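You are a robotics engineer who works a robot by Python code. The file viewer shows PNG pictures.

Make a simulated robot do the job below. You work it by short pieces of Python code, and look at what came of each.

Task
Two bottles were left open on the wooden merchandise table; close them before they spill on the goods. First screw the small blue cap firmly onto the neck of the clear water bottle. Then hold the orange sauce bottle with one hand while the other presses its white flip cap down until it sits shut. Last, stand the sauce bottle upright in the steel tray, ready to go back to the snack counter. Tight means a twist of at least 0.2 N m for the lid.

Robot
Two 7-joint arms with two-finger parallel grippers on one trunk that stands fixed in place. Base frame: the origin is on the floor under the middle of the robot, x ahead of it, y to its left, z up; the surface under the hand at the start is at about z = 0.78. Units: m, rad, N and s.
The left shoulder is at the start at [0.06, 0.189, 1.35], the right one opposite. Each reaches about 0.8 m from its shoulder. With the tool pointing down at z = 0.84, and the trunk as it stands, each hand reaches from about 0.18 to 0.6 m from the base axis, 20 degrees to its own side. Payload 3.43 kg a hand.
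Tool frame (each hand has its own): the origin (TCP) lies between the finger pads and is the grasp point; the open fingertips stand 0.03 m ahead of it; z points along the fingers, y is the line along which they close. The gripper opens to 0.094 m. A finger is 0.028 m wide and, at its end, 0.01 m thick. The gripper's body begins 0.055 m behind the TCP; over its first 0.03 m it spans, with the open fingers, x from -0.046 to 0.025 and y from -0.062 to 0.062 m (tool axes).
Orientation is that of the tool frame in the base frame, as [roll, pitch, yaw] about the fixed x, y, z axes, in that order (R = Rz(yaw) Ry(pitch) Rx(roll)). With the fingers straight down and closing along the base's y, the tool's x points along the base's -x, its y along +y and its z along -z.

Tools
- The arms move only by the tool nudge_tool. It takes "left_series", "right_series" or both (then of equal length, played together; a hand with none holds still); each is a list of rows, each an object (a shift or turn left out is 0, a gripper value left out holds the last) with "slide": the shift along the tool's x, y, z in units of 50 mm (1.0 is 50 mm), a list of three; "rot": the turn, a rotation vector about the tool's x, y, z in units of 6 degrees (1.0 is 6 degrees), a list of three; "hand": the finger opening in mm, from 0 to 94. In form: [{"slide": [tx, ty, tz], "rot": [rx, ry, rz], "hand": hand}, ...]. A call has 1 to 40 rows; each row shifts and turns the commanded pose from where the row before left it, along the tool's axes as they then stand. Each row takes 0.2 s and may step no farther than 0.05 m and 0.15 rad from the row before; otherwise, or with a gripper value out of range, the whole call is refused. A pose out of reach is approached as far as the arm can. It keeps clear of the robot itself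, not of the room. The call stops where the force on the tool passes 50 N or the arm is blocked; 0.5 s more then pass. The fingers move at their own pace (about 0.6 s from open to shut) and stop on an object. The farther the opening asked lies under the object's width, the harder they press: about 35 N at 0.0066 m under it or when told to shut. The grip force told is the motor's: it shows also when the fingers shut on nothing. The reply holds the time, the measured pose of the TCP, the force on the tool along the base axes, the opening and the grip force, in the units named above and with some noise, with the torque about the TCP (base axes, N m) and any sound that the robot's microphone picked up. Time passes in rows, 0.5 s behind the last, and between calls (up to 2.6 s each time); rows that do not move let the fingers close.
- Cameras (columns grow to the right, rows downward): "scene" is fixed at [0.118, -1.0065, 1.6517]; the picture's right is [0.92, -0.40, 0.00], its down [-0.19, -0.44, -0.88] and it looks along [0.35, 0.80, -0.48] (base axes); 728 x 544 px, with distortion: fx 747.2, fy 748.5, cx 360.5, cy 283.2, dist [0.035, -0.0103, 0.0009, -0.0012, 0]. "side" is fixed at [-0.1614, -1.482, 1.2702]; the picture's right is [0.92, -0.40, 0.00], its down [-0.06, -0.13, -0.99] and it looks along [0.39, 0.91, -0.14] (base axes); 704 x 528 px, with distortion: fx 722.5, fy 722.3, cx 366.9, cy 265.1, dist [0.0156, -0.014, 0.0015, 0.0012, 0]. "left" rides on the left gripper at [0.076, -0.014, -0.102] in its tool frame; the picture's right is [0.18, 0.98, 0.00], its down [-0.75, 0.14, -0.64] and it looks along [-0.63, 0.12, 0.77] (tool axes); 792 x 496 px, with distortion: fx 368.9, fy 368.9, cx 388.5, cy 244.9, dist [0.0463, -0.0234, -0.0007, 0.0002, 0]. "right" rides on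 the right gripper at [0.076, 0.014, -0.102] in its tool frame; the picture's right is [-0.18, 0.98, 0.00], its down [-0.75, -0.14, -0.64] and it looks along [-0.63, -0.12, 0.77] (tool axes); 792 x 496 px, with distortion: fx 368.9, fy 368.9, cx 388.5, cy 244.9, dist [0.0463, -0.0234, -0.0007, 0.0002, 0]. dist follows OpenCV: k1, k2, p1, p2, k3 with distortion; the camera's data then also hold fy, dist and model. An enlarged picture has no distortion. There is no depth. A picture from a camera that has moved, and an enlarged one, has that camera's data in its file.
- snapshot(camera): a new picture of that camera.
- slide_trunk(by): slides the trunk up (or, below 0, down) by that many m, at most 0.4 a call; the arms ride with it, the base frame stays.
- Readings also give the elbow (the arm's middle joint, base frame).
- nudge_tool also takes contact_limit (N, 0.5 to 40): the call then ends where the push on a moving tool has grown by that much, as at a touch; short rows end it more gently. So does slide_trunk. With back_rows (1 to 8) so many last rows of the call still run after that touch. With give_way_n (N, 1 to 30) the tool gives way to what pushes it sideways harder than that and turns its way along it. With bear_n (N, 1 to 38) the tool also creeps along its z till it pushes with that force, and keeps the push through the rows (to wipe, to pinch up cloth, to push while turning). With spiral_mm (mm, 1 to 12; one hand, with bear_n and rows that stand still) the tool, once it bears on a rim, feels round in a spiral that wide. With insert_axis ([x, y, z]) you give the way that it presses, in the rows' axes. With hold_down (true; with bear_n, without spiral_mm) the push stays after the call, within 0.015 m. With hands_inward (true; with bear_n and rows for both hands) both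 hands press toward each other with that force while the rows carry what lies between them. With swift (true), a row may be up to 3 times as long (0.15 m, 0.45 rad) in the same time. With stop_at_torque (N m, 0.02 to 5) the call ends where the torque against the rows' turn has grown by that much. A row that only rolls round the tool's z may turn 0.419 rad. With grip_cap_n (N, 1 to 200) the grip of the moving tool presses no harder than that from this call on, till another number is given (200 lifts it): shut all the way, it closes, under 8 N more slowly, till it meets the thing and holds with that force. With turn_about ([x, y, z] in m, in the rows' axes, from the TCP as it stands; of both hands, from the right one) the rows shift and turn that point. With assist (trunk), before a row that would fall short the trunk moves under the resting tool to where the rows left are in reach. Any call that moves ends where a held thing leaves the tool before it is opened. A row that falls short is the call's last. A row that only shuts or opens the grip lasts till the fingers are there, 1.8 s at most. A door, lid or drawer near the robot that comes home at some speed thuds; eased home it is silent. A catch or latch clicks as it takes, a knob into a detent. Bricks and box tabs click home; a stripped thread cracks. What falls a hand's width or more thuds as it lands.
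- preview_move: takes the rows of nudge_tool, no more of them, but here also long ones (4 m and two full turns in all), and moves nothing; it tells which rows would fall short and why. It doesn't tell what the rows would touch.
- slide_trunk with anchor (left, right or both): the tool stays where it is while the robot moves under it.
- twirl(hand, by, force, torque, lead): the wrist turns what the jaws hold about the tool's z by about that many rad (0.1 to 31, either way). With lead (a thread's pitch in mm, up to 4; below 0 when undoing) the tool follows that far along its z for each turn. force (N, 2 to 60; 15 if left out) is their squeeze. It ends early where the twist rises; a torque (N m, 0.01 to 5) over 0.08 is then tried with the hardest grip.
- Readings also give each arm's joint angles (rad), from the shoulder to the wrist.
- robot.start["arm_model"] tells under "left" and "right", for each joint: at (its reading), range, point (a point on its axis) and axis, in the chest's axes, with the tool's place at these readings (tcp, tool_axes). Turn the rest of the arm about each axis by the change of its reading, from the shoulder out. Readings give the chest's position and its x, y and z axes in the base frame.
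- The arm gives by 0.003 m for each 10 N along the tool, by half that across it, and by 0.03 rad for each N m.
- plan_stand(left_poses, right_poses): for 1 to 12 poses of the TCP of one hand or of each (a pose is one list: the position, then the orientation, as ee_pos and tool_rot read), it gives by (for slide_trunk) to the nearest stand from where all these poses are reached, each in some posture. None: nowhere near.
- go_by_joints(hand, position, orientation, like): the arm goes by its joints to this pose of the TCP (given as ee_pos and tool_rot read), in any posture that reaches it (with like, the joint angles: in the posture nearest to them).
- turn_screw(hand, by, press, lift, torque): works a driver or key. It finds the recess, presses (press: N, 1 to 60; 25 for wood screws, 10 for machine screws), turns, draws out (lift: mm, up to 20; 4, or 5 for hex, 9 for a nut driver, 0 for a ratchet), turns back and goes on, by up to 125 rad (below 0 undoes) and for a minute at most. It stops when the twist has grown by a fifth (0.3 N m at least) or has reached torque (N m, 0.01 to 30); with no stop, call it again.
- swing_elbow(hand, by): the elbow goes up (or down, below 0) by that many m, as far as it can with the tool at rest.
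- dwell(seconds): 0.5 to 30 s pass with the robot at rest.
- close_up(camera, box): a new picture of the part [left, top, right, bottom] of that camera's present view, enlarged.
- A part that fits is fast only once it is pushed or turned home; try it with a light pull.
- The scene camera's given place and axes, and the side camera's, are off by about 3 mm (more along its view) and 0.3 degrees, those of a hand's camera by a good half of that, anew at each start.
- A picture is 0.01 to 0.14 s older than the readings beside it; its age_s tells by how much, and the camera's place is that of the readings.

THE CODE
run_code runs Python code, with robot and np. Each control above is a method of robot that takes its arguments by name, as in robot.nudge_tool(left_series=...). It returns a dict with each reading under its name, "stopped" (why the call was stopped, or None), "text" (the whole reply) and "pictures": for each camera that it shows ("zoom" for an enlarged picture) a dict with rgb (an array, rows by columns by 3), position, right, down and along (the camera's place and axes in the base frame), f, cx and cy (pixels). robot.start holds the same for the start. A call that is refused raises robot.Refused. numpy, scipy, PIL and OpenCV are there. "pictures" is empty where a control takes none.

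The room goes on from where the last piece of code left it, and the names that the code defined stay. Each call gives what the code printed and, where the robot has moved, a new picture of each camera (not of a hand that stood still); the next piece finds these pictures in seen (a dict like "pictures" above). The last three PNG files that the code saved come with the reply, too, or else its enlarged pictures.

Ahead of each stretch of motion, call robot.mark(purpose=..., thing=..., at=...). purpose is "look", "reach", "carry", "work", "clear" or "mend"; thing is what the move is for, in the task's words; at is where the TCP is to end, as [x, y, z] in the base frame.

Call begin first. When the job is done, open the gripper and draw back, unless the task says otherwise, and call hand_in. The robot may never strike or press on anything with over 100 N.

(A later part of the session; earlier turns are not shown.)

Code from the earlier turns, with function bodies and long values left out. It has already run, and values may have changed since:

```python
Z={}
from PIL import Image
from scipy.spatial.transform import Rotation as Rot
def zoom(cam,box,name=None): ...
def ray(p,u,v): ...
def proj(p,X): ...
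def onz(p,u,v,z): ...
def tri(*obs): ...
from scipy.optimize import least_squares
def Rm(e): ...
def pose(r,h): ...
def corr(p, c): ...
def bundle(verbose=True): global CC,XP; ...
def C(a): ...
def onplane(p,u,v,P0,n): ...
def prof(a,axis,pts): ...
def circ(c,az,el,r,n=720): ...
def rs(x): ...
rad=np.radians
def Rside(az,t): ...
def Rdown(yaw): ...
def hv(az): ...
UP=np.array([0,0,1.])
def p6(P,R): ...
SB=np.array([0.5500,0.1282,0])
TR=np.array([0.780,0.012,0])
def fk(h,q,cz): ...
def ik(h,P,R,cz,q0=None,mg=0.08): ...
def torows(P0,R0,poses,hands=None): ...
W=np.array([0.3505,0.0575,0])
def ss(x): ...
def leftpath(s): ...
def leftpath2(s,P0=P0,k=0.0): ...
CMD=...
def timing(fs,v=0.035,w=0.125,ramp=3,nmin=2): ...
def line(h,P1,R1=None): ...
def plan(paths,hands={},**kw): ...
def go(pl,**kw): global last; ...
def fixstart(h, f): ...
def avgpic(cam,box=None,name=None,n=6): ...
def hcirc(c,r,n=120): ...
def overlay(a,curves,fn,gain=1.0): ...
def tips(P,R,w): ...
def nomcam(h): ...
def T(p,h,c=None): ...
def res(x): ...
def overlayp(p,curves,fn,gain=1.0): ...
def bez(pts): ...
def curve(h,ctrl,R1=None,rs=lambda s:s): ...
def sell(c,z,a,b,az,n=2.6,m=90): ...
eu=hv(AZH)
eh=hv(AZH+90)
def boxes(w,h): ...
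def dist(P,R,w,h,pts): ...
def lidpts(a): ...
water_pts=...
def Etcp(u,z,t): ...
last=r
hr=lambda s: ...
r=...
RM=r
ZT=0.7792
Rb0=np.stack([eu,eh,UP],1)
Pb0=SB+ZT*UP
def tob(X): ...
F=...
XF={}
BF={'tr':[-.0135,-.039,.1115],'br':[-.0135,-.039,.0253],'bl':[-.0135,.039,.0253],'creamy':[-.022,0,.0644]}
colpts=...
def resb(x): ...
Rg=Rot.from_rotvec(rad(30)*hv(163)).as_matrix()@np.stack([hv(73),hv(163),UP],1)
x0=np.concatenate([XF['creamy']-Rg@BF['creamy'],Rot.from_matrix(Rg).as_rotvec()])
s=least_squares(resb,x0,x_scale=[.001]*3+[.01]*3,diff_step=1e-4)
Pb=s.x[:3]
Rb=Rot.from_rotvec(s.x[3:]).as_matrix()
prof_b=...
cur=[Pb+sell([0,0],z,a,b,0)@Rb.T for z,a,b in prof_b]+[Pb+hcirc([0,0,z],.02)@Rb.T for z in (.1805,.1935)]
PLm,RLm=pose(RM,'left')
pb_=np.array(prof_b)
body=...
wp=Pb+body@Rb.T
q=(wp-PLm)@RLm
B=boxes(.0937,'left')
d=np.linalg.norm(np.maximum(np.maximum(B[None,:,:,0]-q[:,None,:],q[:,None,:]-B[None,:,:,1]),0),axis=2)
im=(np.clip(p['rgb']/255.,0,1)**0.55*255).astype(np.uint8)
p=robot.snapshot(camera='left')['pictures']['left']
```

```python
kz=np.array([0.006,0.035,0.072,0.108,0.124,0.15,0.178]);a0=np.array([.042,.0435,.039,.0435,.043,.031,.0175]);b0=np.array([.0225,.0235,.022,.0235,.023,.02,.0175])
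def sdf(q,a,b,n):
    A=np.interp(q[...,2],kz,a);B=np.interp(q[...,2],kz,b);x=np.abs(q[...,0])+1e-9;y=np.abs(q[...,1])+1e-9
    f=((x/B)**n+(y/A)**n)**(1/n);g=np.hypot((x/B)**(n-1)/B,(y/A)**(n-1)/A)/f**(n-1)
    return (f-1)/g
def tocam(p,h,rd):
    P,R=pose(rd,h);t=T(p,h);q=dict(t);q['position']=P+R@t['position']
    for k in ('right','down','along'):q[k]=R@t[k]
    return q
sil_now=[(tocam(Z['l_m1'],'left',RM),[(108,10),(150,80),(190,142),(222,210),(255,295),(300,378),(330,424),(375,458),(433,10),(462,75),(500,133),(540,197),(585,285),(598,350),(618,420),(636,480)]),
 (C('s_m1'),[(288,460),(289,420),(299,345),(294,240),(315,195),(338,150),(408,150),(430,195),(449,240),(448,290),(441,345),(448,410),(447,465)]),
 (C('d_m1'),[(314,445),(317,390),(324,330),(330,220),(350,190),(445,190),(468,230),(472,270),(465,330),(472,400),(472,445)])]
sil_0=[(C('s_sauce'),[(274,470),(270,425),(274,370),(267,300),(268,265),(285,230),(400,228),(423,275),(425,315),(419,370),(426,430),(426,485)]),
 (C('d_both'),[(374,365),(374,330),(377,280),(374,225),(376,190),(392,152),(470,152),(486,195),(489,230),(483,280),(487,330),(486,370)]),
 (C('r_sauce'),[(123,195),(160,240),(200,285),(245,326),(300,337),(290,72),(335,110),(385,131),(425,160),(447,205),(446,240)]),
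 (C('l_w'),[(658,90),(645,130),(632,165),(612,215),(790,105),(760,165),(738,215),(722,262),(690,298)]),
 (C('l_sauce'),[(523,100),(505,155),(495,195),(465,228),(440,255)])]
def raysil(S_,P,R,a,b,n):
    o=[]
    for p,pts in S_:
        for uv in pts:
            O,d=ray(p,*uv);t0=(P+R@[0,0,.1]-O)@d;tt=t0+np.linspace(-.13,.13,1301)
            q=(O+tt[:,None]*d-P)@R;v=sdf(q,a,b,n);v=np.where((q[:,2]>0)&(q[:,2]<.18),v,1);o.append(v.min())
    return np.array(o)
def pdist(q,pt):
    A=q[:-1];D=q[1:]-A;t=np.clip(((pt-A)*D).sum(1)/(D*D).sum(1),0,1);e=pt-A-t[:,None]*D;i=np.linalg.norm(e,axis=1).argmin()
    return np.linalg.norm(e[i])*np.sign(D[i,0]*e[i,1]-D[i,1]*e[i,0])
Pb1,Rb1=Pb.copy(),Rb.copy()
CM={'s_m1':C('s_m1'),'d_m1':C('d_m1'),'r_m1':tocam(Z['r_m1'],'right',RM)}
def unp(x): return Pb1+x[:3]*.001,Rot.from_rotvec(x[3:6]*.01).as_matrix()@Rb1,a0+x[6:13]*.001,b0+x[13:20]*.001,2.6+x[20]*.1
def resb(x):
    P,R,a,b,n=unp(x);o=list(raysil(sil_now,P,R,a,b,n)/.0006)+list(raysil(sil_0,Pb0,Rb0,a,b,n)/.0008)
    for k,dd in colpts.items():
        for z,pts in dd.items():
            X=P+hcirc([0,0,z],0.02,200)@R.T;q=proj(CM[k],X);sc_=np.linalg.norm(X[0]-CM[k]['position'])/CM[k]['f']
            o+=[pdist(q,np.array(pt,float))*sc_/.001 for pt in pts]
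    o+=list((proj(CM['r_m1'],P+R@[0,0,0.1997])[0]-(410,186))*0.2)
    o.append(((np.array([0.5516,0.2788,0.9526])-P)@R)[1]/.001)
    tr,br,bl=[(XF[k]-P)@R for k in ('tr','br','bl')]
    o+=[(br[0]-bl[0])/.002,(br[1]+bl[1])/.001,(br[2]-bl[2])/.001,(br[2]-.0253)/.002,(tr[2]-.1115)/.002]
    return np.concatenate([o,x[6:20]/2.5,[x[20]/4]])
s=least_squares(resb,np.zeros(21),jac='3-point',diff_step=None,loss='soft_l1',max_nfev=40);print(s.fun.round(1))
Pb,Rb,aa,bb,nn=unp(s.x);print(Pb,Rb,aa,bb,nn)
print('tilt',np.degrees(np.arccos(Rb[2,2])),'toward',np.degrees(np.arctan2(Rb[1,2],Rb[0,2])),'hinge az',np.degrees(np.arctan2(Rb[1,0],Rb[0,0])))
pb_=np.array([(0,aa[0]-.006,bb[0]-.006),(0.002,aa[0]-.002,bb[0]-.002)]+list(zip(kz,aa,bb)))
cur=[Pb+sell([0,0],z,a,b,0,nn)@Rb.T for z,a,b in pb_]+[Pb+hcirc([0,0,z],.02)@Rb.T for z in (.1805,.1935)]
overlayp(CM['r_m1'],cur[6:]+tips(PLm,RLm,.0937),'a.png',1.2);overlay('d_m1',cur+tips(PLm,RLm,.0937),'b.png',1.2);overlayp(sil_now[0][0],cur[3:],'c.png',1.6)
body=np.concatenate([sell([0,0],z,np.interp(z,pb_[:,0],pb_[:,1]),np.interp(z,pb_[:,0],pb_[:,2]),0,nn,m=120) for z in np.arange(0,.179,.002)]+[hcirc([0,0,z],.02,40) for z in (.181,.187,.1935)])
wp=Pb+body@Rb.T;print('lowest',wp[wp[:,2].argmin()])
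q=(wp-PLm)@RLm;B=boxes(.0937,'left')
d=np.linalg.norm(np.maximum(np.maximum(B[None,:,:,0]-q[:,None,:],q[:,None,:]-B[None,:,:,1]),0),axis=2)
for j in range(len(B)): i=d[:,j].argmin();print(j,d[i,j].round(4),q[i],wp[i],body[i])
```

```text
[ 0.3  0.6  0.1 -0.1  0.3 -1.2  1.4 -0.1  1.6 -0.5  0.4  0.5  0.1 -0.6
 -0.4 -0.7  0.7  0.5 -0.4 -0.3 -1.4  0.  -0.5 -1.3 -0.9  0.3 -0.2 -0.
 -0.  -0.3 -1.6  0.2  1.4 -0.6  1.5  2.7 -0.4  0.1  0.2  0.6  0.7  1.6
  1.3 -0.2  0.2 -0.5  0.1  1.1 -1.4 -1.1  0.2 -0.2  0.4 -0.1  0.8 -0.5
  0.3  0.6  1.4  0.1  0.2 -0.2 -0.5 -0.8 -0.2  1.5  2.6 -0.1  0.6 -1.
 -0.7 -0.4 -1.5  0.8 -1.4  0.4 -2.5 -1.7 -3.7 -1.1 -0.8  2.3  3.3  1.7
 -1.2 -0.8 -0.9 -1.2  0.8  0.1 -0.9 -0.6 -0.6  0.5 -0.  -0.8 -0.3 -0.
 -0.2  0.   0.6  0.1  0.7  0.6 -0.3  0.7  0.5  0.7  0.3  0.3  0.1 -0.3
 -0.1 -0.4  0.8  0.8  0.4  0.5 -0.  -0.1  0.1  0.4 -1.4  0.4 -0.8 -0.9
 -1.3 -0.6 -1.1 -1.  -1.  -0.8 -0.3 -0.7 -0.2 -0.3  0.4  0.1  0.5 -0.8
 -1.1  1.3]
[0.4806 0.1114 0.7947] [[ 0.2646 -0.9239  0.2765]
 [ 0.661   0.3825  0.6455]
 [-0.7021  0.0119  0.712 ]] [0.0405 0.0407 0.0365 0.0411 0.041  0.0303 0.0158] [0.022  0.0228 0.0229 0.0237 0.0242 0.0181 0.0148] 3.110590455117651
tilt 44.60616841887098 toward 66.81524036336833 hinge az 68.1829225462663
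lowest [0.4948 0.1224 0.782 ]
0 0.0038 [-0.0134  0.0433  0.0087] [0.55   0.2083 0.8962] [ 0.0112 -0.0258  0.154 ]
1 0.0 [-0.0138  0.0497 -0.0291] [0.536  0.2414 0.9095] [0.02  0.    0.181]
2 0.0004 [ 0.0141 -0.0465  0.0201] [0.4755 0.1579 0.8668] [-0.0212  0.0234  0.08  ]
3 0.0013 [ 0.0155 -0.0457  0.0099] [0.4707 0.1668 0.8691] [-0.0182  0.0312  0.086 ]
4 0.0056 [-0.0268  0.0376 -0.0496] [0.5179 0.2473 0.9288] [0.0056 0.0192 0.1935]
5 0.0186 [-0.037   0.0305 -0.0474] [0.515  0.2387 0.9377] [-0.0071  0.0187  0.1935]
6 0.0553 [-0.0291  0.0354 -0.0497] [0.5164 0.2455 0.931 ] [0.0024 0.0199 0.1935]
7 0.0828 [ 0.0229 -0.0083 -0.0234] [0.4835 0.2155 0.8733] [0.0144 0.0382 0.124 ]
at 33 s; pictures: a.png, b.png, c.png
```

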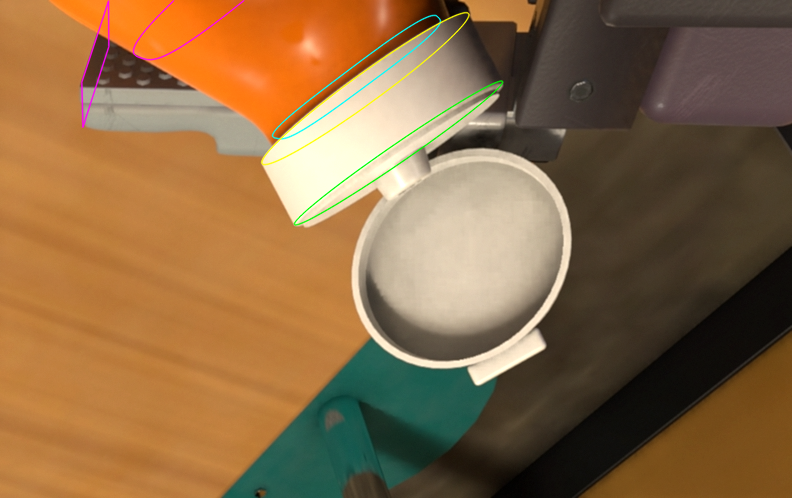

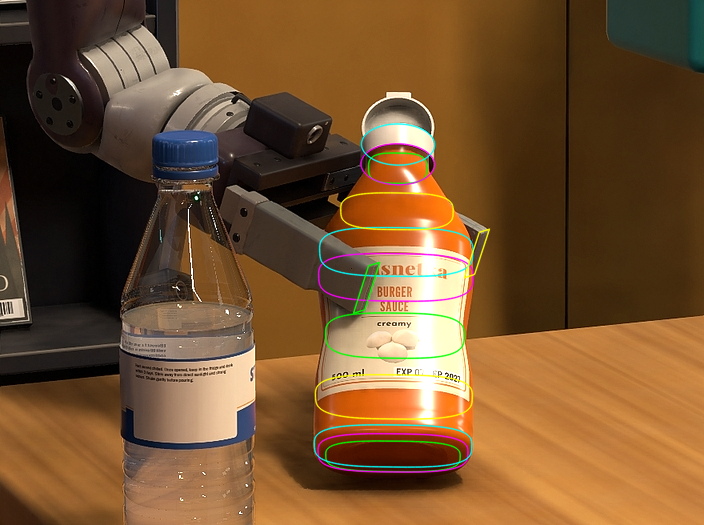

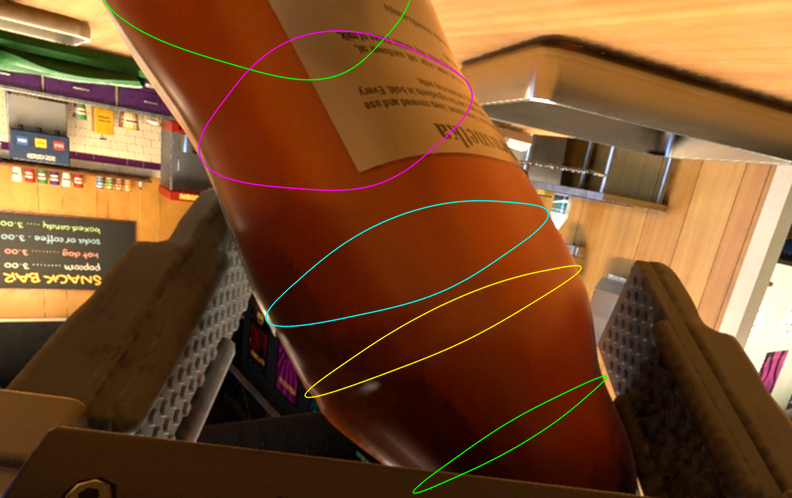

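```python
CMD['left']=(PLm,RLm);CMD['right']=pose(RM,'right')
piv=Pb+Rb@[0.0215,0,0];piv[2]=ZT+0.001
ax=np.cross(Rb[:,2],UP);tilt=np.arcsin(np.linalg.norm(ax));ax/=np.linalg.norm(ax);print(piv,ax,np.degrees(tilt))
edge=np.array([-0.014,0.047,0])
def rolled(a):
    Q=Rot.from_rotvec([0,0,a]).as_matrix();return PLm+RLm@(edge-Q@edge),RLm@Q
def boxd(P,R,w,pts):
    q=(pts-P)@R;B=boxes(w,'left');return np.linalg.norm(np.maximum(np.maximum(B[None,:,:,0]-q[:,None,:],q[:,None,:]-B[None,:,:,1]),0),axis=2).min(0)
for a in (-4,0,4): print(a,boxd(*rolled(rad(a)),.0937,wp))
zoom('side',[275,280,335,322],'d_w5');zoom('scene',[205,315,275,365],'s_w5')
for a,f in [('d_w5','b.png'),('s_w5','c.png')]: overlay(a,[hcirc(W+0.979*UP,0.0148)],f,1.3)
```

```text
[0.4863 0.1256 0.7802] [ 0.9192 -0.3937  0.    ] 44.60616841887099
-4 [0.0037 0.     0.0062 0.0062 0.0055 0.0174 0.0553 0.0809]
0 [0.0038 0.     0.0004 0.0013 0.0056 0.0186 0.0553 0.0828]
4 [0.0038 0.     0.     0.     0.0058 0.0196 0.0553 0.0849]
at 33 s; pictures: b.png, c.png
```

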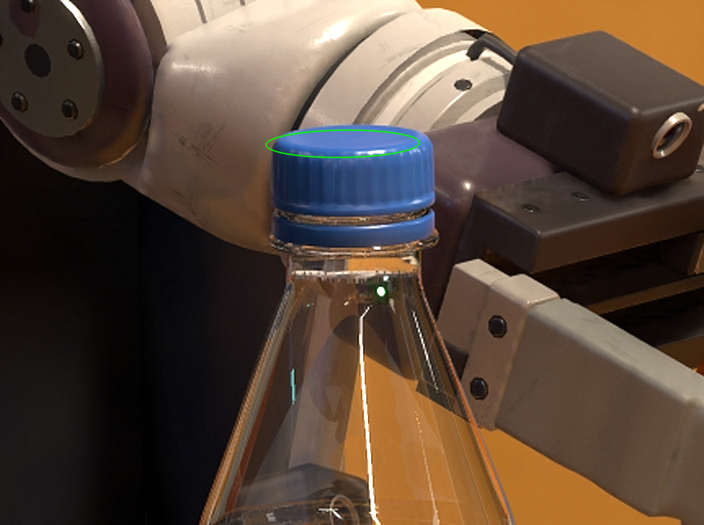

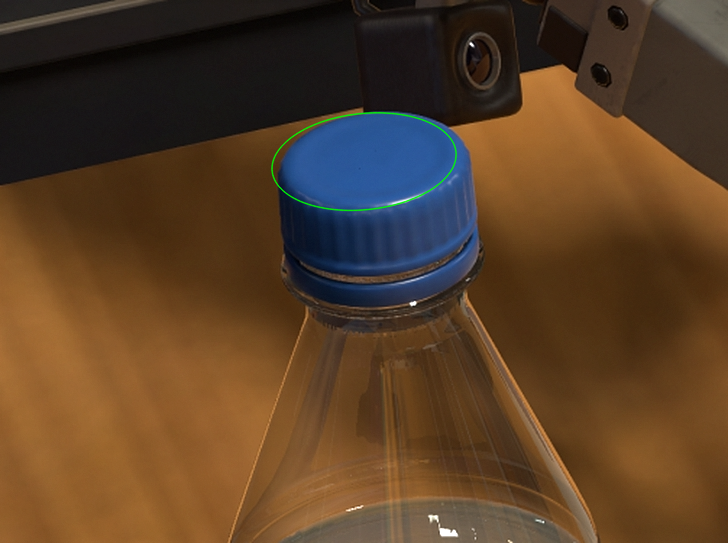

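```python
W2=W+np.array([0.0019,-0.0006,0]);water_pts=water_pts+(W2-W)
def fright(s):
    P,R=rolled(-rad(1.0*s+2.5*s**5));Q=Rot.from_rotvec(ax*(tilt-rad(1.1))*s).as_matrix()
    return piv+Q@(P-piv),Q@R
Qf=Rot.from_rotvec(ax*tilt).as_matrix();Pbf=piv+Qf@(Pb-piv);Rbf=Qf@Rb;print(Pbf,np.degrees(np.arctan2(Rbf[1,0],Rbf[0,0])))
def corners(P,R,w,h):
    B=boxes(w,h);return P+np.array([[x,y,z] for b in B for x in np.linspace(*b[0],4) for y in np.linspace(*b[1],4) for z in np.linspace(*b[2],5)])@R.T
rp=corners(*CMD['right'],0,'right')
q=np.array(RM['left_joint angles'])
lidb=(lidpts(71)-Pb0)@Rb0
for s_ in np.linspace(0,1,11):
    P,R=fright(s_);q,e_=ik('left',P,R,1.149,q);Q=Rot.from_rotvec(ax*tilt*s_).as_matrix()
    lp=piv+(Pb+lidb@Rb.T-piv)@Q.T
    print(round(s_,1),P,'water %.3f righthand %.3f lid-right %.3f'%(dist(P,R,.094,'left',water_pts),dist(P,R,.094,'left',rp),dist(*CMD['right'],0,'right',lp)),q.round(2),round(e_,4),fk('left',q,1.149)[2][[3,5]].round(2).tolist())
print(boxd(*fright(1),.0937,Pbf+body@Rbf.T))
pl=plan({'left':fright},v=0.012,w=0.05,ramp=4);print(len(pl[0]['left_series']))
azf=np.degrees(np.arctan2(Rbf[1,0],Rbf[0,0]))-90
Gf=(np.array([*Pbf[:2],0.886])-0.005*hv(azf),Rside(azf,24))
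print(robot.preview_move(left_series=pl[0]['left_series']+torows(*fright(1),[Gf,(Gf[0]+0.055*UP,Gf[1]),(TR+0.94*UP-0.01*hv(-22),Gf[1]),(TR+0.887*UP-0.01*hv(-22),Gf[1])]))['text'])
print(dist(*Gf,.094,'left',water_pts),dist(*Gf,.06,'left',water_pts))
```

```text
[0.4784 0.1061 0.7798] 67.78905351252575
0.0 [0.5068 0.1952 0.8868] water 0.108 righthand 0.144 lid-right 0.169 [ 0.46  0.98  0.51  1.45 -1.52 -1.2   0.22] 0.0 [[0.32, 0.32, 1.22], [0.4, 0.36, 0.96]]
0.1 [0.5035 0.1875 0.892 ] water 0.100 righthand 0.134 lid-right 0.154 [ 0.43  0.92  0.54  1.5  -1.48 -1.16  0.13] 0.0 [[0.32, 0.31, 1.23], [0.4, 0.34, 0.97]]
0.2 [0.5001 0.1795 0.8966] water 0.092 righthand 0.123 lid-right 0.139 [ 0.41  0.85  0.57  1.56 -1.42 -1.11  0.04] 0.0 [[0.32, 0.3, 1.24], [0.39, 0.33, 0.98]]
0.3 [0.4966 0.1712 0.9005] water 0.084 righthand 0.113 lid-right 0.124 [ 0.37  0.79  0.61  1.61 -1.35 -1.07 -0.05] 0.0 [[0.32, 0.29, 1.26], [0.38, 0.32, 0.99]]
0.4 [0.4929 0.1626 0.9037] water 0.076 righthand 0.106 lid-right 0.109 [ 0.34  0.73  0.64  1.65 -1.28 -1.03 -0.14] 0.0 [[0.31, 0.28, 1.27], [0.38, 0.3, 1.0]]
0.5 [0.4891 0.1538 0.9063] water 0.068 righthand 0.101 lid-right 0.094 [ 0.3   0.67  0.67  1.69 -1.19 -0.99 -0.24] 0.0 [[0.31, 0.27, 1.28], [0.37, 0.28, 1.01]]
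0.6 [0.4853 0.1448 0.9081] water 0.059 righthand 0.098 lid-right 0.080 [ 0.26  0.62  0.71  1.73 -1.1  -0.96 -0.33] 0.0 [[0.31, 0.25, 1.28], [0.36, 0.27, 1.02]]
0.7 [0.4814 0.1356 0.9092] water 0.050 righthand 0.091 lid-right 0.066 [ 0.21  0.57  0.74  1.76 -0.99 -0.94 -0.43] 0.0 [[0.3, 0.24, 1.29], [0.36, 0.25, 1.02]]
0.8 [0.4775 0.1263 0.9096] water 0.041 righthand 0.087 lid-right 0.055 [ 0.15  0.52  0.78  1.78 -0.88 -0.92 -0.53] 0.0 [[0.3, 0.23, 1.3], [0.35, 0.23, 1.03]]
0.9 [0.4735 0.1167 0.9093] water 0.031 righthand 0.082 lid-right 0.049 [ 0.1   0.48  0.81  1.8  -0.76 -0.9  -0.63] 0.0 [[0.3, 0.21, 1.3], [0.34, 0.22, 1.03]]
1.0 [0.4694 0.1069 0.9083] water 0.021 righthand 0.082 lid-right 0.050 [ 0.03  0.45  0.85  1.82 -0.63 -0.9  -0.72] 0.0 [[0.29, 0.2, 1.3], [0.33, 0.2, 1.03]]
[0.0056 0.0015 0.0039 0.0041 0.0067 0.0162 0.056  0.0823]
19
left hand would fall short: row 22, 23 (row 22: the arm would meet the other arm; short by 0.1 m and 0.0 rad; the last pose is in reach with the trunk moved by 0.05 m; with assist the robot looks for a place from which the rows are in reach)
0.008693544844191244 0.008693544844191244
at 33 s; pictures: scene, side
```

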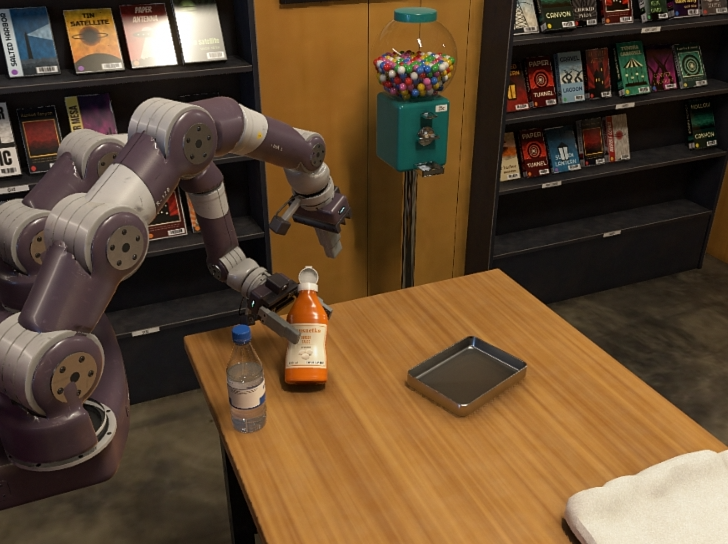

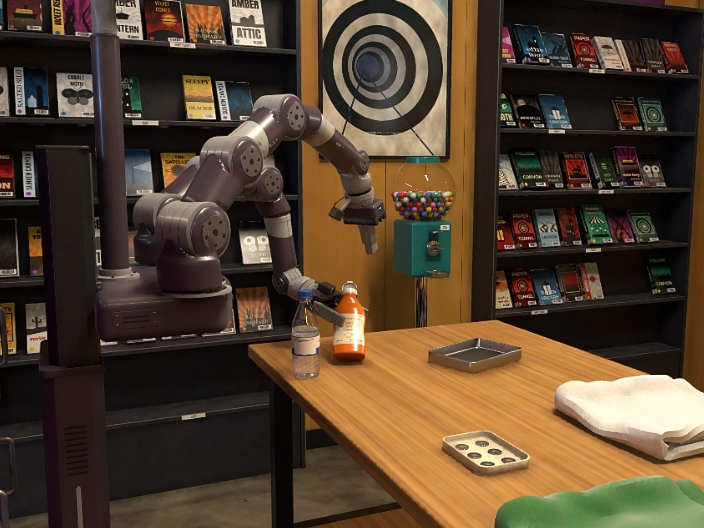

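```python
robot.mark(purpose='mend',thing='orange sauce bottle',at=[float(v) for v in fright(1)[0]])
r=go(pl)
RN=r
zoom('scene',[200,255,380,410],'s_n1');zoom('side',[270,255,410,380],'d_n1');zoom('right',[230,0,630,250],'r_n1')
```

```text
clock: 38.2
left_ee_pos: [0.4691, 0.1059, 0.9086]
left_tool_rot: [2.413, 0.624, 1.576]
left_contact_force: [0.2, -0.3, 0.3]
left_ft_torque: [0.03, 0.05, -0.04]
left_gripper_width: 0.0936
left_finger_force: 0.0
left_joint angles: [0.019, 0.435, 0.859, 1.826, -0.606, -0.901, -0.731]
left_elbow: [0.2881, 0.1947, 1.3042]
right_ee_pos: [0.5419, 0.1242, 1.0796]
right_tool_rot: [3.141, 0.384, -2.548]
right_contact_force: [0.5, 0.4, 0.6]
right_ft_torque: [0.0, 0.02, 0.0]
right_gripper_width: 0.0002
right_finger_force: 27.1
right_joint angles: [-0.572, 0.695, 0.091, 1.241, 0.014, 0.728, -0.03]
right_elbow: [0.2599, -0.0589, 1.3585]
left joints allow a turn about the tool's z of: [2.618, -3.84]
trunk travel left (down, up): [-0.721, 0.269]
chest position: [0.001, 0.001, 1.1479]
chest axes: [[1.0, 0.0, -0.0018], [0.0, 1.0, -0.0008], [0.0018, 0.0008, 1.0]]
stopped None
left err mm [-0.3 -1.   0.3] rot [ 0.004  -0.0039  0.0061]
at 38 s; pictures: scene, left, side, 120_zoom.png, 121_zoom.png, 122_zoom.png
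```

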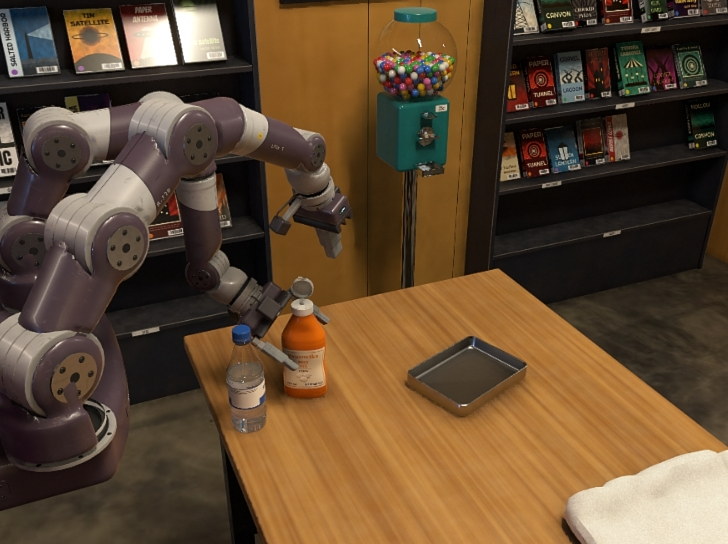

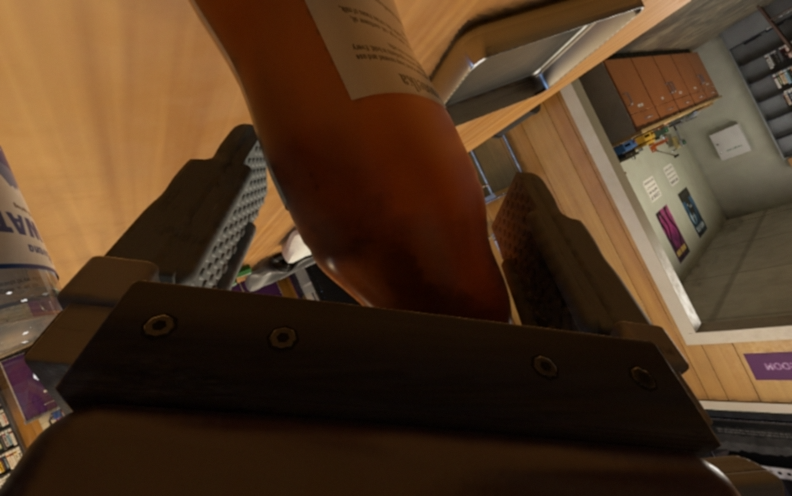

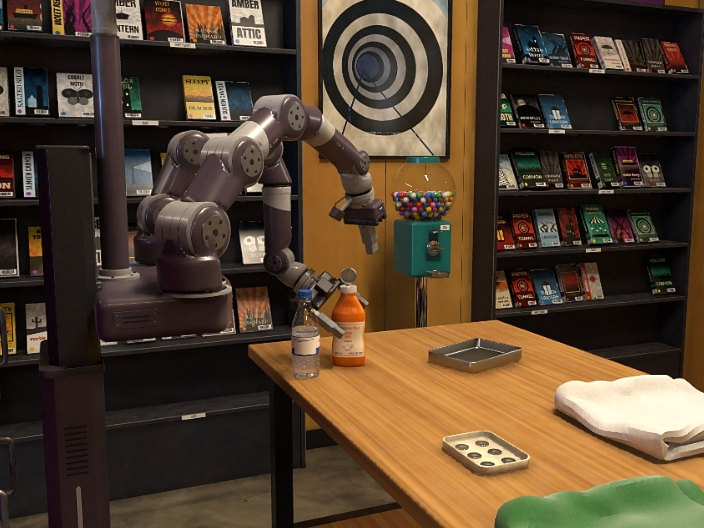

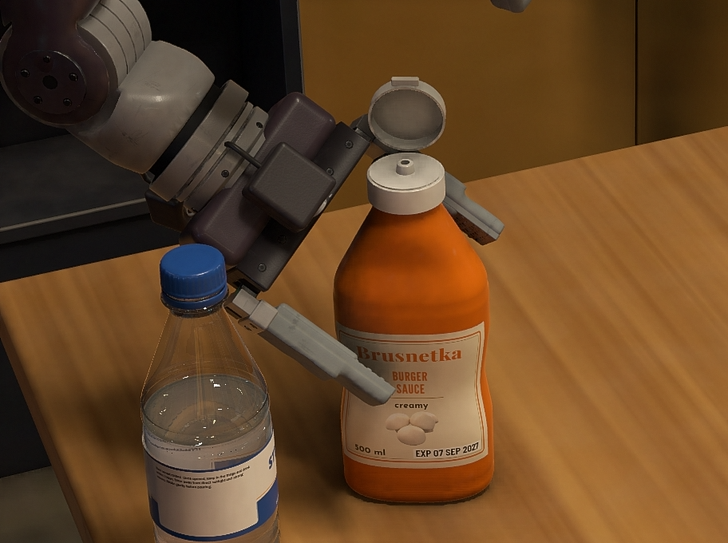

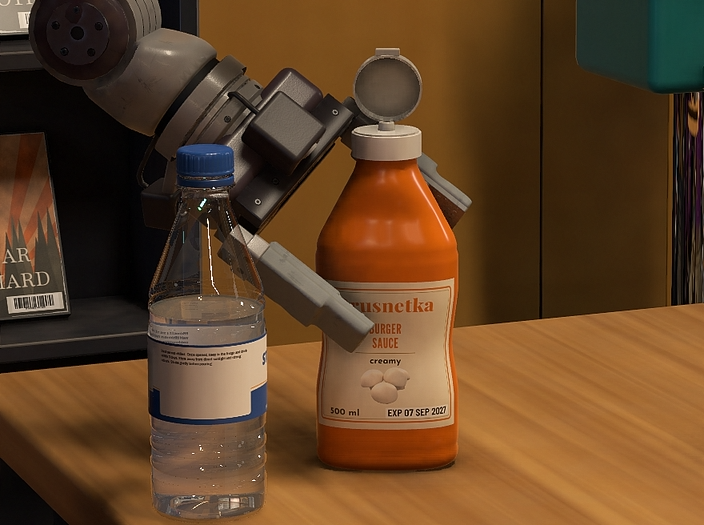

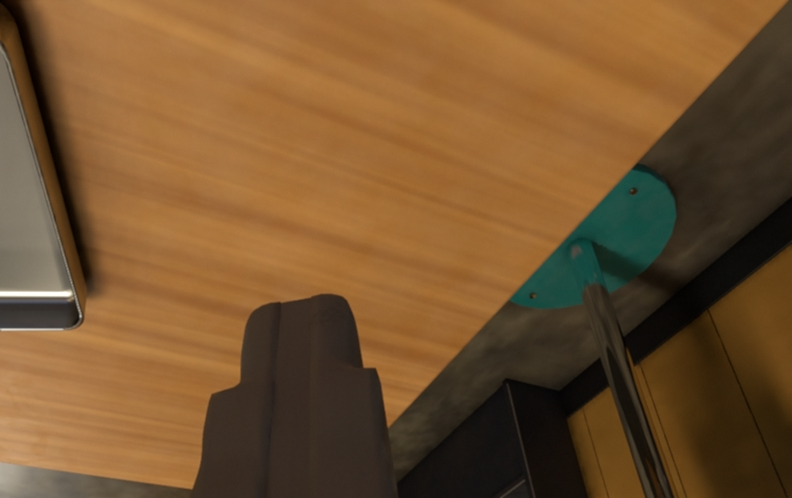

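```python
F2={'noz':((405,162),(386,122.5)),'tab':((405,78),(387,49)),'bl':((343,459),(318,424)),'br':((489,456),(454,425)),'tr':((485,323),(454,281))}
X2={}
for k,(a,b) in F2.items(): X2[k],e_=tri((C('s_n1'),*a),(C('d_n1'),*b));print(k,X2[k],e_)
print(onz(C('s_n1'),405,162,0.9789))
A_,B_=onz(C('s_n1'),343,459,.8045),onz(C('s_n1'),489,456,.8045);print('az',np.degrees(np.arctan2(*(B_-A_)[[1,0]]))+90)
Z['l_n']=seen['left']
siln=[(tocam(Z['l_n'],'left',RN),[(195,10),(232,70),(250,120),(275,180),(300,235),(318,266),(350,297),(398,10),(418,60),(445,105),(470,160),(486,210),(495,255),(508,300)]),
 (C('s_n1'),[(344,480),(341,430),(335,320),(335,280),(352,238),(468,238),(488,280),(488,325),(486,370),(494,430),(493,475)]),
 (C('d_n1'),[(318,450),(317,410),(322,345),(316,255),(335,205),(438,205),(457,250),(457,290),(452,345),(457,410),(456,450)])]
def upb(x): return np.array([x[0],x[1],ZT]),np.stack([hv(x[2]),hv(x[2]+90),UP],1)
def rr(x):
    P,R=upb(x);return np.concatenate([raysil(siln,P,R,aa,bb,nn)/.001,(proj(C('s_n1'),P+.1997*UP)[0]-(405,162)),(proj(C('d_n1'),P+.1997*UP)[0]-(386,122.5)),[(B_-A_)@R[:,0]/.001]])
s=least_squares(rr,[.478,.106,68],x_scale=[.001,.001,1],loss='soft_l1');print(s.x,s.fun.round(1))
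Pbf,Rbf=upb(s.x);AZ2=s.x[2];print('tab in body',(X2['tab']-Pbf)@Rbf)
zoom('scene',[260,268,350,330],'s_lid2');zoom('side',[310,255,390,310],'d_lid2')
```

```text
noz [0.4781 0.1068 0.978 ] [0.0001, 0.0001]
tab [0.4849 0.1218 1.0182] [0.0, 0.0]
bl [0.4338 0.1019 0.8061] [0.0, 0.0]
br [0.5077 0.0758 0.8041] [0.0001, 0.0001]
tr [0.5086 0.0783 0.8883] [0.0001, 0.0001]
[0.4775 0.1054 0.9789]
az 68.61463532544707
[ 0.4781  0.1062 67.9789] [ 0.2 -0.9 -0.3 -1.2 -1.5  0.2 -0.   0.1 -1.   0.1 -1.  -0.1  0.1  0.5
  1.   0.6 -0.2 -0.2  0.3 -0.1 -0.6 -0.2  0.7  0.6 -0.4 -0.5 -0.2  0.5
 -0.4 -0.6 -0.5 -0.3  0.4  0.9  0.1 -0.3  0.5 -0.9  0.3 -1.2  0.9]
tab in body [ 0.0171 -0.0004  0.239 ]
at 38 s; pictures: 124_zoom.png, 125_zoom.png
```

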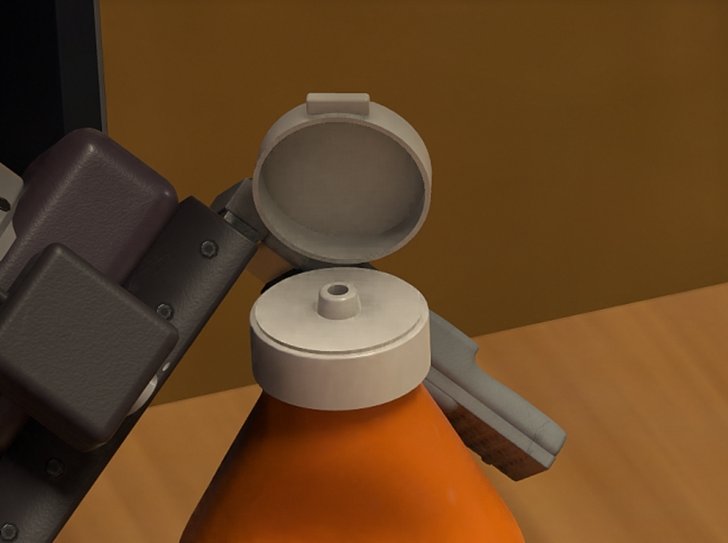

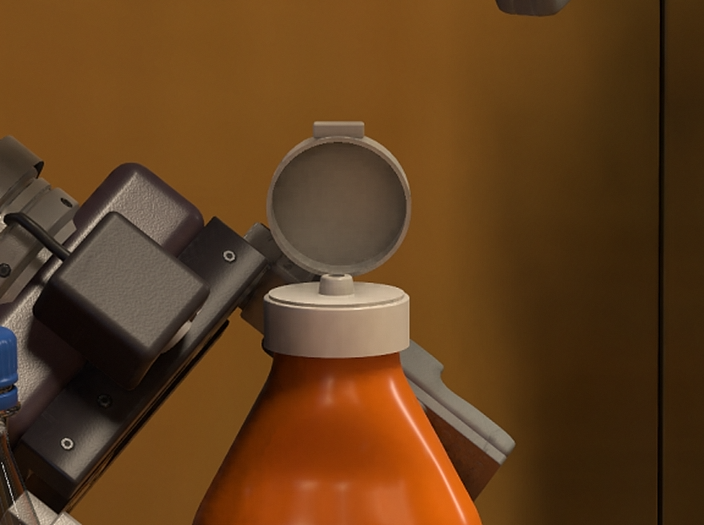

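```python
SB=np.array([*Pbf[:2],0]);AZH=AZ2;eu=hv(AZH);eh=hv(AZH+90);AZS=AZH-90
rim={'s_lid2':[(253,190),(268,148),(300,123),(340,114),(385,123),(417,150),(431,190),(415,232),(385,255),(342,264),(300,254),(268,230)],
'd_lid2':[(266,205),(278,168),(305,145),(338,138),(375,147),(400,170),(411,207),(398,246),(372,268),(305,268),(278,245)]}
s=least_squares(lambda x:rs(np.array([*(SB+x[0]*.001*eu+x[1]*.001*eh+(0.99+x[2]*.001)*UP),rad(AZH),rad(x[3]),0.02])),[18,0.1,5,96],diff_step=1e-2,loss='soft_l1');print(s.x,np.abs(s.fun).mean())
HG=SB+0.021*eu+0.974*UP
sp=np.concatenate([Pbf+body[::3]@Rbf.T,lidpts(96)])
TS=24
SG=SB-0.003*hv(AZS)+0.886*UP;RG=Rside(AZS-1.5,TS)
P0_,R0_=CMD['left']
fl=curve('left',[P0_+0.002*eu+0.004*eh-0.003*UP,SG+0.004*eh+0.012*UP,SG],RG)
hl=lambda s:94-24*ss((s-0.55)/0.45)
for s_ in np.linspace(0,1,11):
    P,R=fl(s_);print(round(s_,1),P,boxd(P,R,hl(s_)/1000,sp)[:6],'water %.4f'%dist(P,R,hl(s_)/1000,'left',water_pts))
pl=plan({'left':fl},{'left':hl},v=0.012,w=0.1,ramp=3);print(len(pl[0]['left_series']),robot.preview_move(**pl[0])['text'])
```

```text
[15.6512 -0.5245  5.1391 94.3371] 0.6909260694256162
0.0 [0.4694 0.1069 0.9083] [0.0062 0.001  0.0038 0.0042 0.0001 0.0166] water 0.0205
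0.1 [0.4688 0.1077 0.9073] [0.0073 0.0062 0.0066 0.0066 0.005  0.0171] water 0.0191
0.2 [0.4685 0.1083 0.906 ] [0.0093 0.0089 0.0092 0.0091 0.008  0.0166] water 0.0180
0.3 [0.4687 0.1087 0.9044] [0.0113 0.0113 0.0116 0.0113 0.0138 0.0158] water 0.0173
0.4 [0.4691 0.1089 0.9026] [0.0132 0.0134 0.0139 0.0135 0.0202 0.015 ] water 0.0169
0.5 [0.4699 0.1089 0.9005] [0.0149 0.0155 0.0159 0.0155 0.0209 0.0153] water 0.0153
0.6 [0.4708 0.1088 0.8982] [0.016  0.0168 0.0176 0.017  0.0199 0.0167] water 0.0142
0.7 [0.4718 0.1085 0.8955] [0.0146 0.0154 0.0165 0.0161 0.0184 0.0168] water 0.0153
0.8 [0.473  0.1081 0.8926] [0.0123 0.0128 0.0146 0.0138 0.0165 0.0175] water 0.0183
0.9 [0.4742 0.1077 0.8895] [0.0108 0.0105 0.0126 0.0118 0.0145 0.018 ] water 0.0146
1.0 [0.4753 0.1073 0.886 ] [0.011  0.0107 0.0117 0.0107 0.0126 0.0165] water 0.0107
12 every row is in reach
at 38 s; pictures: scene, side
```

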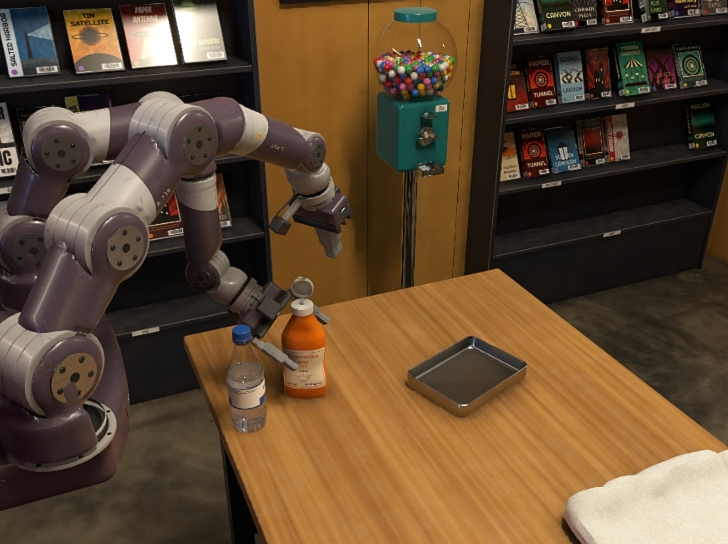

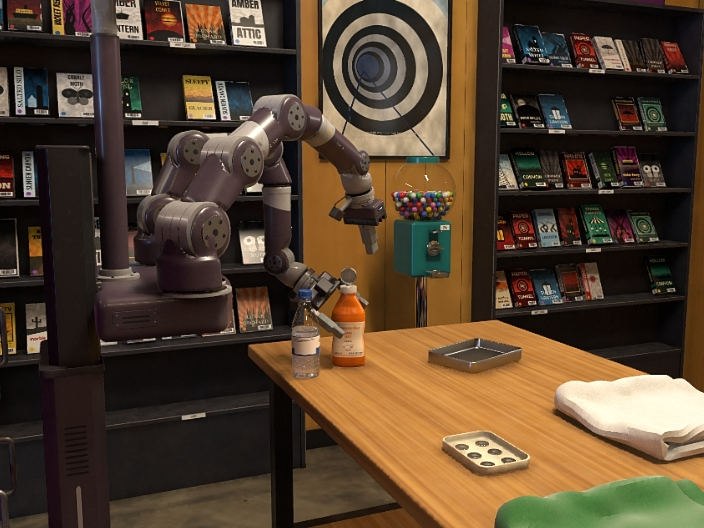

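```python
pl[0]['left_series']+=[{'hand':0},{},{}]
robot.mark(purpose='reach',thing='orange sauce bottle',at=[float(v) for v in SG])
r=go(pl,grip_cap_n=14)
zoom('scene',[260,268,350,330],'s_lid3');zoom('side',[310,255,390,310],'d_lid3');zoom('scene',[200,255,380,410],'s_n2')
```

```text
clock: 42.4
left_ee_pos: [0.4739, 0.1056, 0.8878]
left_tool_rot: [3.127, 1.154, 2.717]
left_contact_force: [0.5, -0.3, 2.6]
left_mean force: [0.34, -0.09, 2.68]
left_ft_torque: [-0.17, 0.03, 0.03]
left_gripper_width: 0.0549
left_finger_force: 14.3
left_joint angles: [-0.038, 0.618, 0.948, 1.742, -0.347, -1.312, -0.07]
left_elbow: [0.3111, 0.1811, 1.2444]
right_ee_pos: [0.5434, 0.1241, 1.0789]
right_tool_rot: [3.141, 0.384, -2.548]
right_contact_force: [-0.1, 0.0, -0.9]
right_mean force: [0.16, -0.08, -0.24]
right_ft_torque: [-0.02, -0.01, 0.0]
right_gripper_width: 0.0002
right_finger_force: 27.0
right_joint angles: [-0.572, 0.696, 0.091, 1.241, 0.014, 0.728, -0.03]
right_elbow: [0.2599, -0.0589, 1.3585]
left joints allow a turn about the tool's z of: [2.967, -2.967]
trunk travel left (down, up): [-0.721, 0.269]
chest position: [0.0009, 0.0009, 1.148]
chest axes: [[1.0, 0.0, -0.0017], [0.0, 1.0, -0.0007], [0.0017, 0.0007, 1.0]]
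stopped None
left err mm [-1.4 -1.7  1.8] rot [ 0.0046 -0.0043 -0.0007]
at 42 s; pictures: scene, left, side, 129_zoom.png, 130_zoom.png, 131_zoom.png
```

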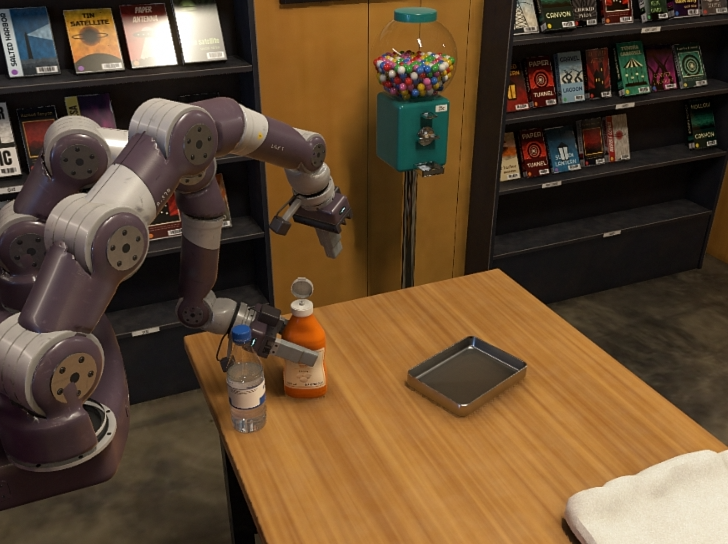

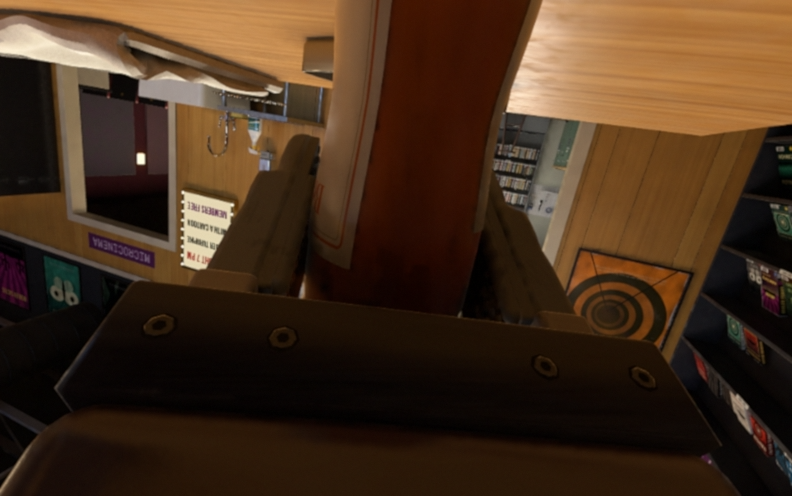

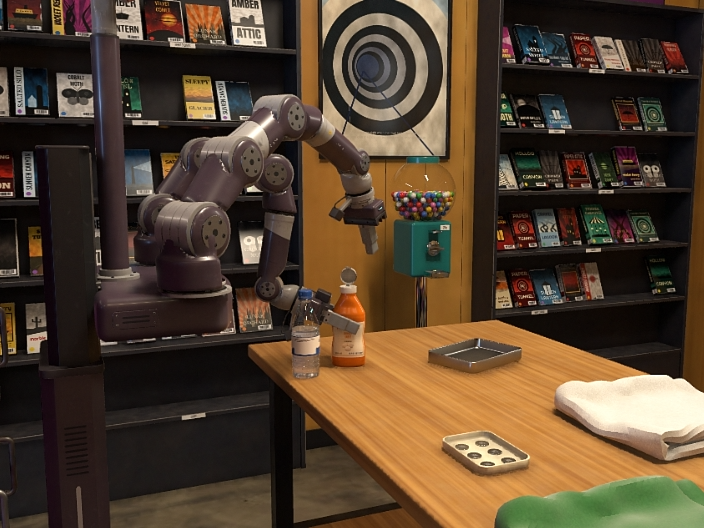

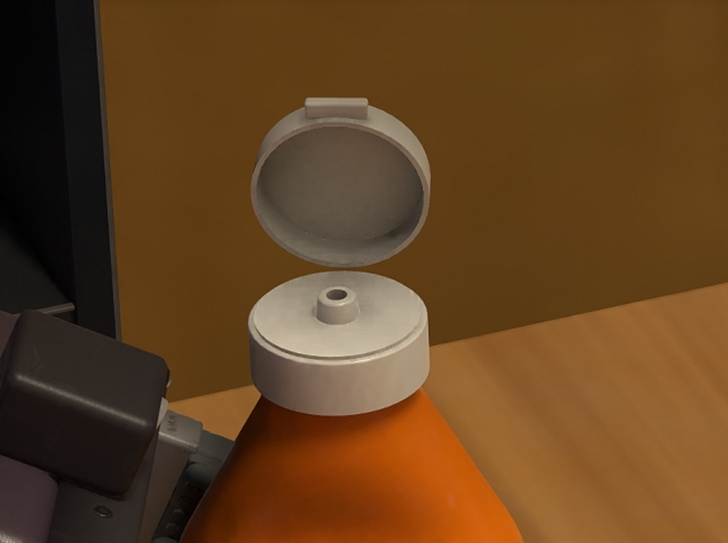

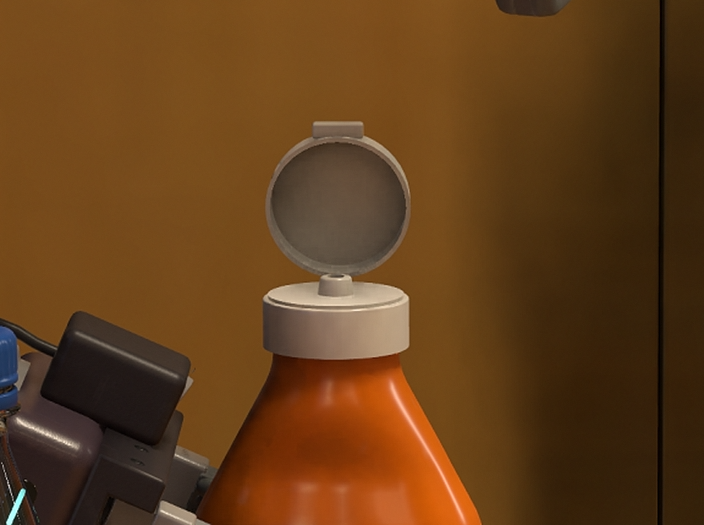

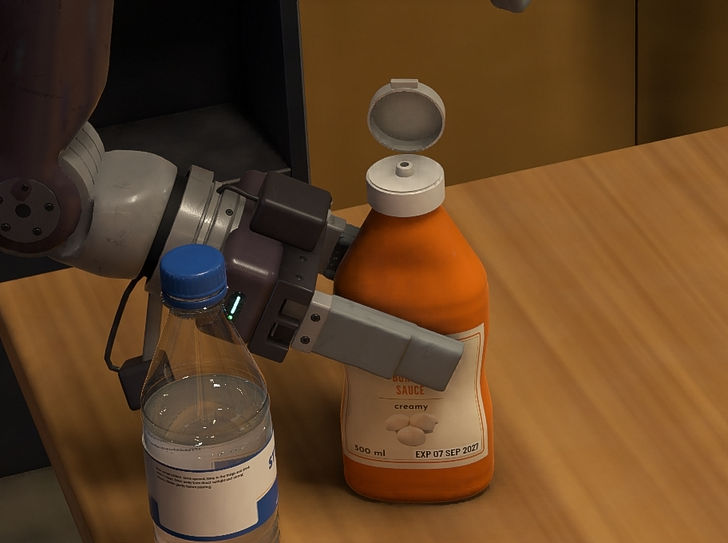

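```python
nz=tri((C('s_lid3'),337,294),(C('d_lid3'),335.5,277));print(nz,onz(C('s_lid3'),337,294,0.9785))
SB=np.array([0.4775,0.1049,0]);HG=SB+0.019*eu+0.9735*UP
def Ea(a,rho=0.031,th=0.0085):
    a=rad(a);return 0.019+rho*np.cos(a)+th*np.sin(a),0.9735+rho*np.sin(a)-th*np.cos(a)
TT=76
Ph,Rh=Etcp(0.037,1.004,TT)
CMD['right']=(np.array([0.5423,0.1243,1.0794]),Rm(last['right_tool_rot']));P0_=CMD['right'][0]
fr=curve('right',[P0_+0.6*(Ph-P0_)*[1,1,0.3]+0.004*eu,Ph],Rh,lambda s:min(1,s*1.15))
lp=lidpts(94);lh=corners(*pose(last,'left'),.055,'left')
q=np.array(last['right_joint angles'])
for s_ in np.linspace(0,1,11):
    P,R=fr(s_);q,e_=ik('right',P,R,1.148,q,0.04);print(round(s_,1),P,'lid %.4f left %.3f'%(dist(P,R,0,'right',lp),dist(P,R,0,'right',lh)),q.round(2),round(e_,4))
pl=plan({'right':fr},v=0.018,w=0.12)
sweep=[Etcp(*Ea(a),TT) for a in np.arange(94,181,8)]
print(len(pl[0]['right_series']),robot.preview_move(right_series=pl[0]['right_series']+torows(Ph,Rh,sweep))['text'])
```

```text
(array([0.4769, 0.104 , 0.9786]), [0.0001, 0.0001]) [0.4768 0.1043 0.9785]
0.0 [0.5423 0.1243 1.0794] lid 0.0519 left 0.126 [-0.57  0.7   0.09  1.23  0.01  0.73 -0.03] 0.0
0.1 [0.5368 0.1274 1.0776] lid 0.0467 left 0.121 [-0.58  0.71  0.09  1.23  0.04  0.75 -0.11] 0.0
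0.2 [0.5315 0.1303 1.0752] lid 0.0416 left 0.115 [-0.58  0.71  0.09  1.23  0.07  0.77 -0.19] 0.0
0.3 [0.5263 0.133  1.0723] lid 0.0364 left 0.109 [-0.58  0.72  0.09  1.23  0.09  0.79 -0.27] 0.0
0.4 [0.5213 0.1354 1.0688] lid 0.0313 left 0.103 [-0.58  0.72  0.09  1.22  0.11  0.8  -0.35] 0.0
0.5 [0.5163 0.1376 1.0648] lid 0.0262 left 0.097 [-0.59  0.73  0.09  1.22  0.13  0.82 -0.42] 0.0
0.6 [0.5116 0.1395 1.0602] lid 0.0213 left 0.090 [-0.59  0.74  0.09  1.21  0.14  0.84 -0.5 ] 0.0
0.7 [0.5069 0.1413 1.0551] lid 0.0168 left 0.083 [-0.59  0.75  0.09  1.21  0.16  0.86 -0.57] 0.0
0.8 [0.5024 0.1428 1.0495] lid 0.0133 left 0.076 [-0.6   0.76  0.09  1.2   0.17  0.88 -0.64] 0.0
0.9 [0.498  0.144  1.0433] lid 0.0107 left 0.068 [-0.6   0.77  0.09  1.2   0.18  0.88 -0.68] 0.0
1.0 [0.4937 0.1451 1.0365] lid 0.0085 left 0.061 [-0.61  0.76  0.11  1.22  0.18  0.85 -0.68] 0.0
9 every row is in reach
at 42 s; pictures: scene, side
```

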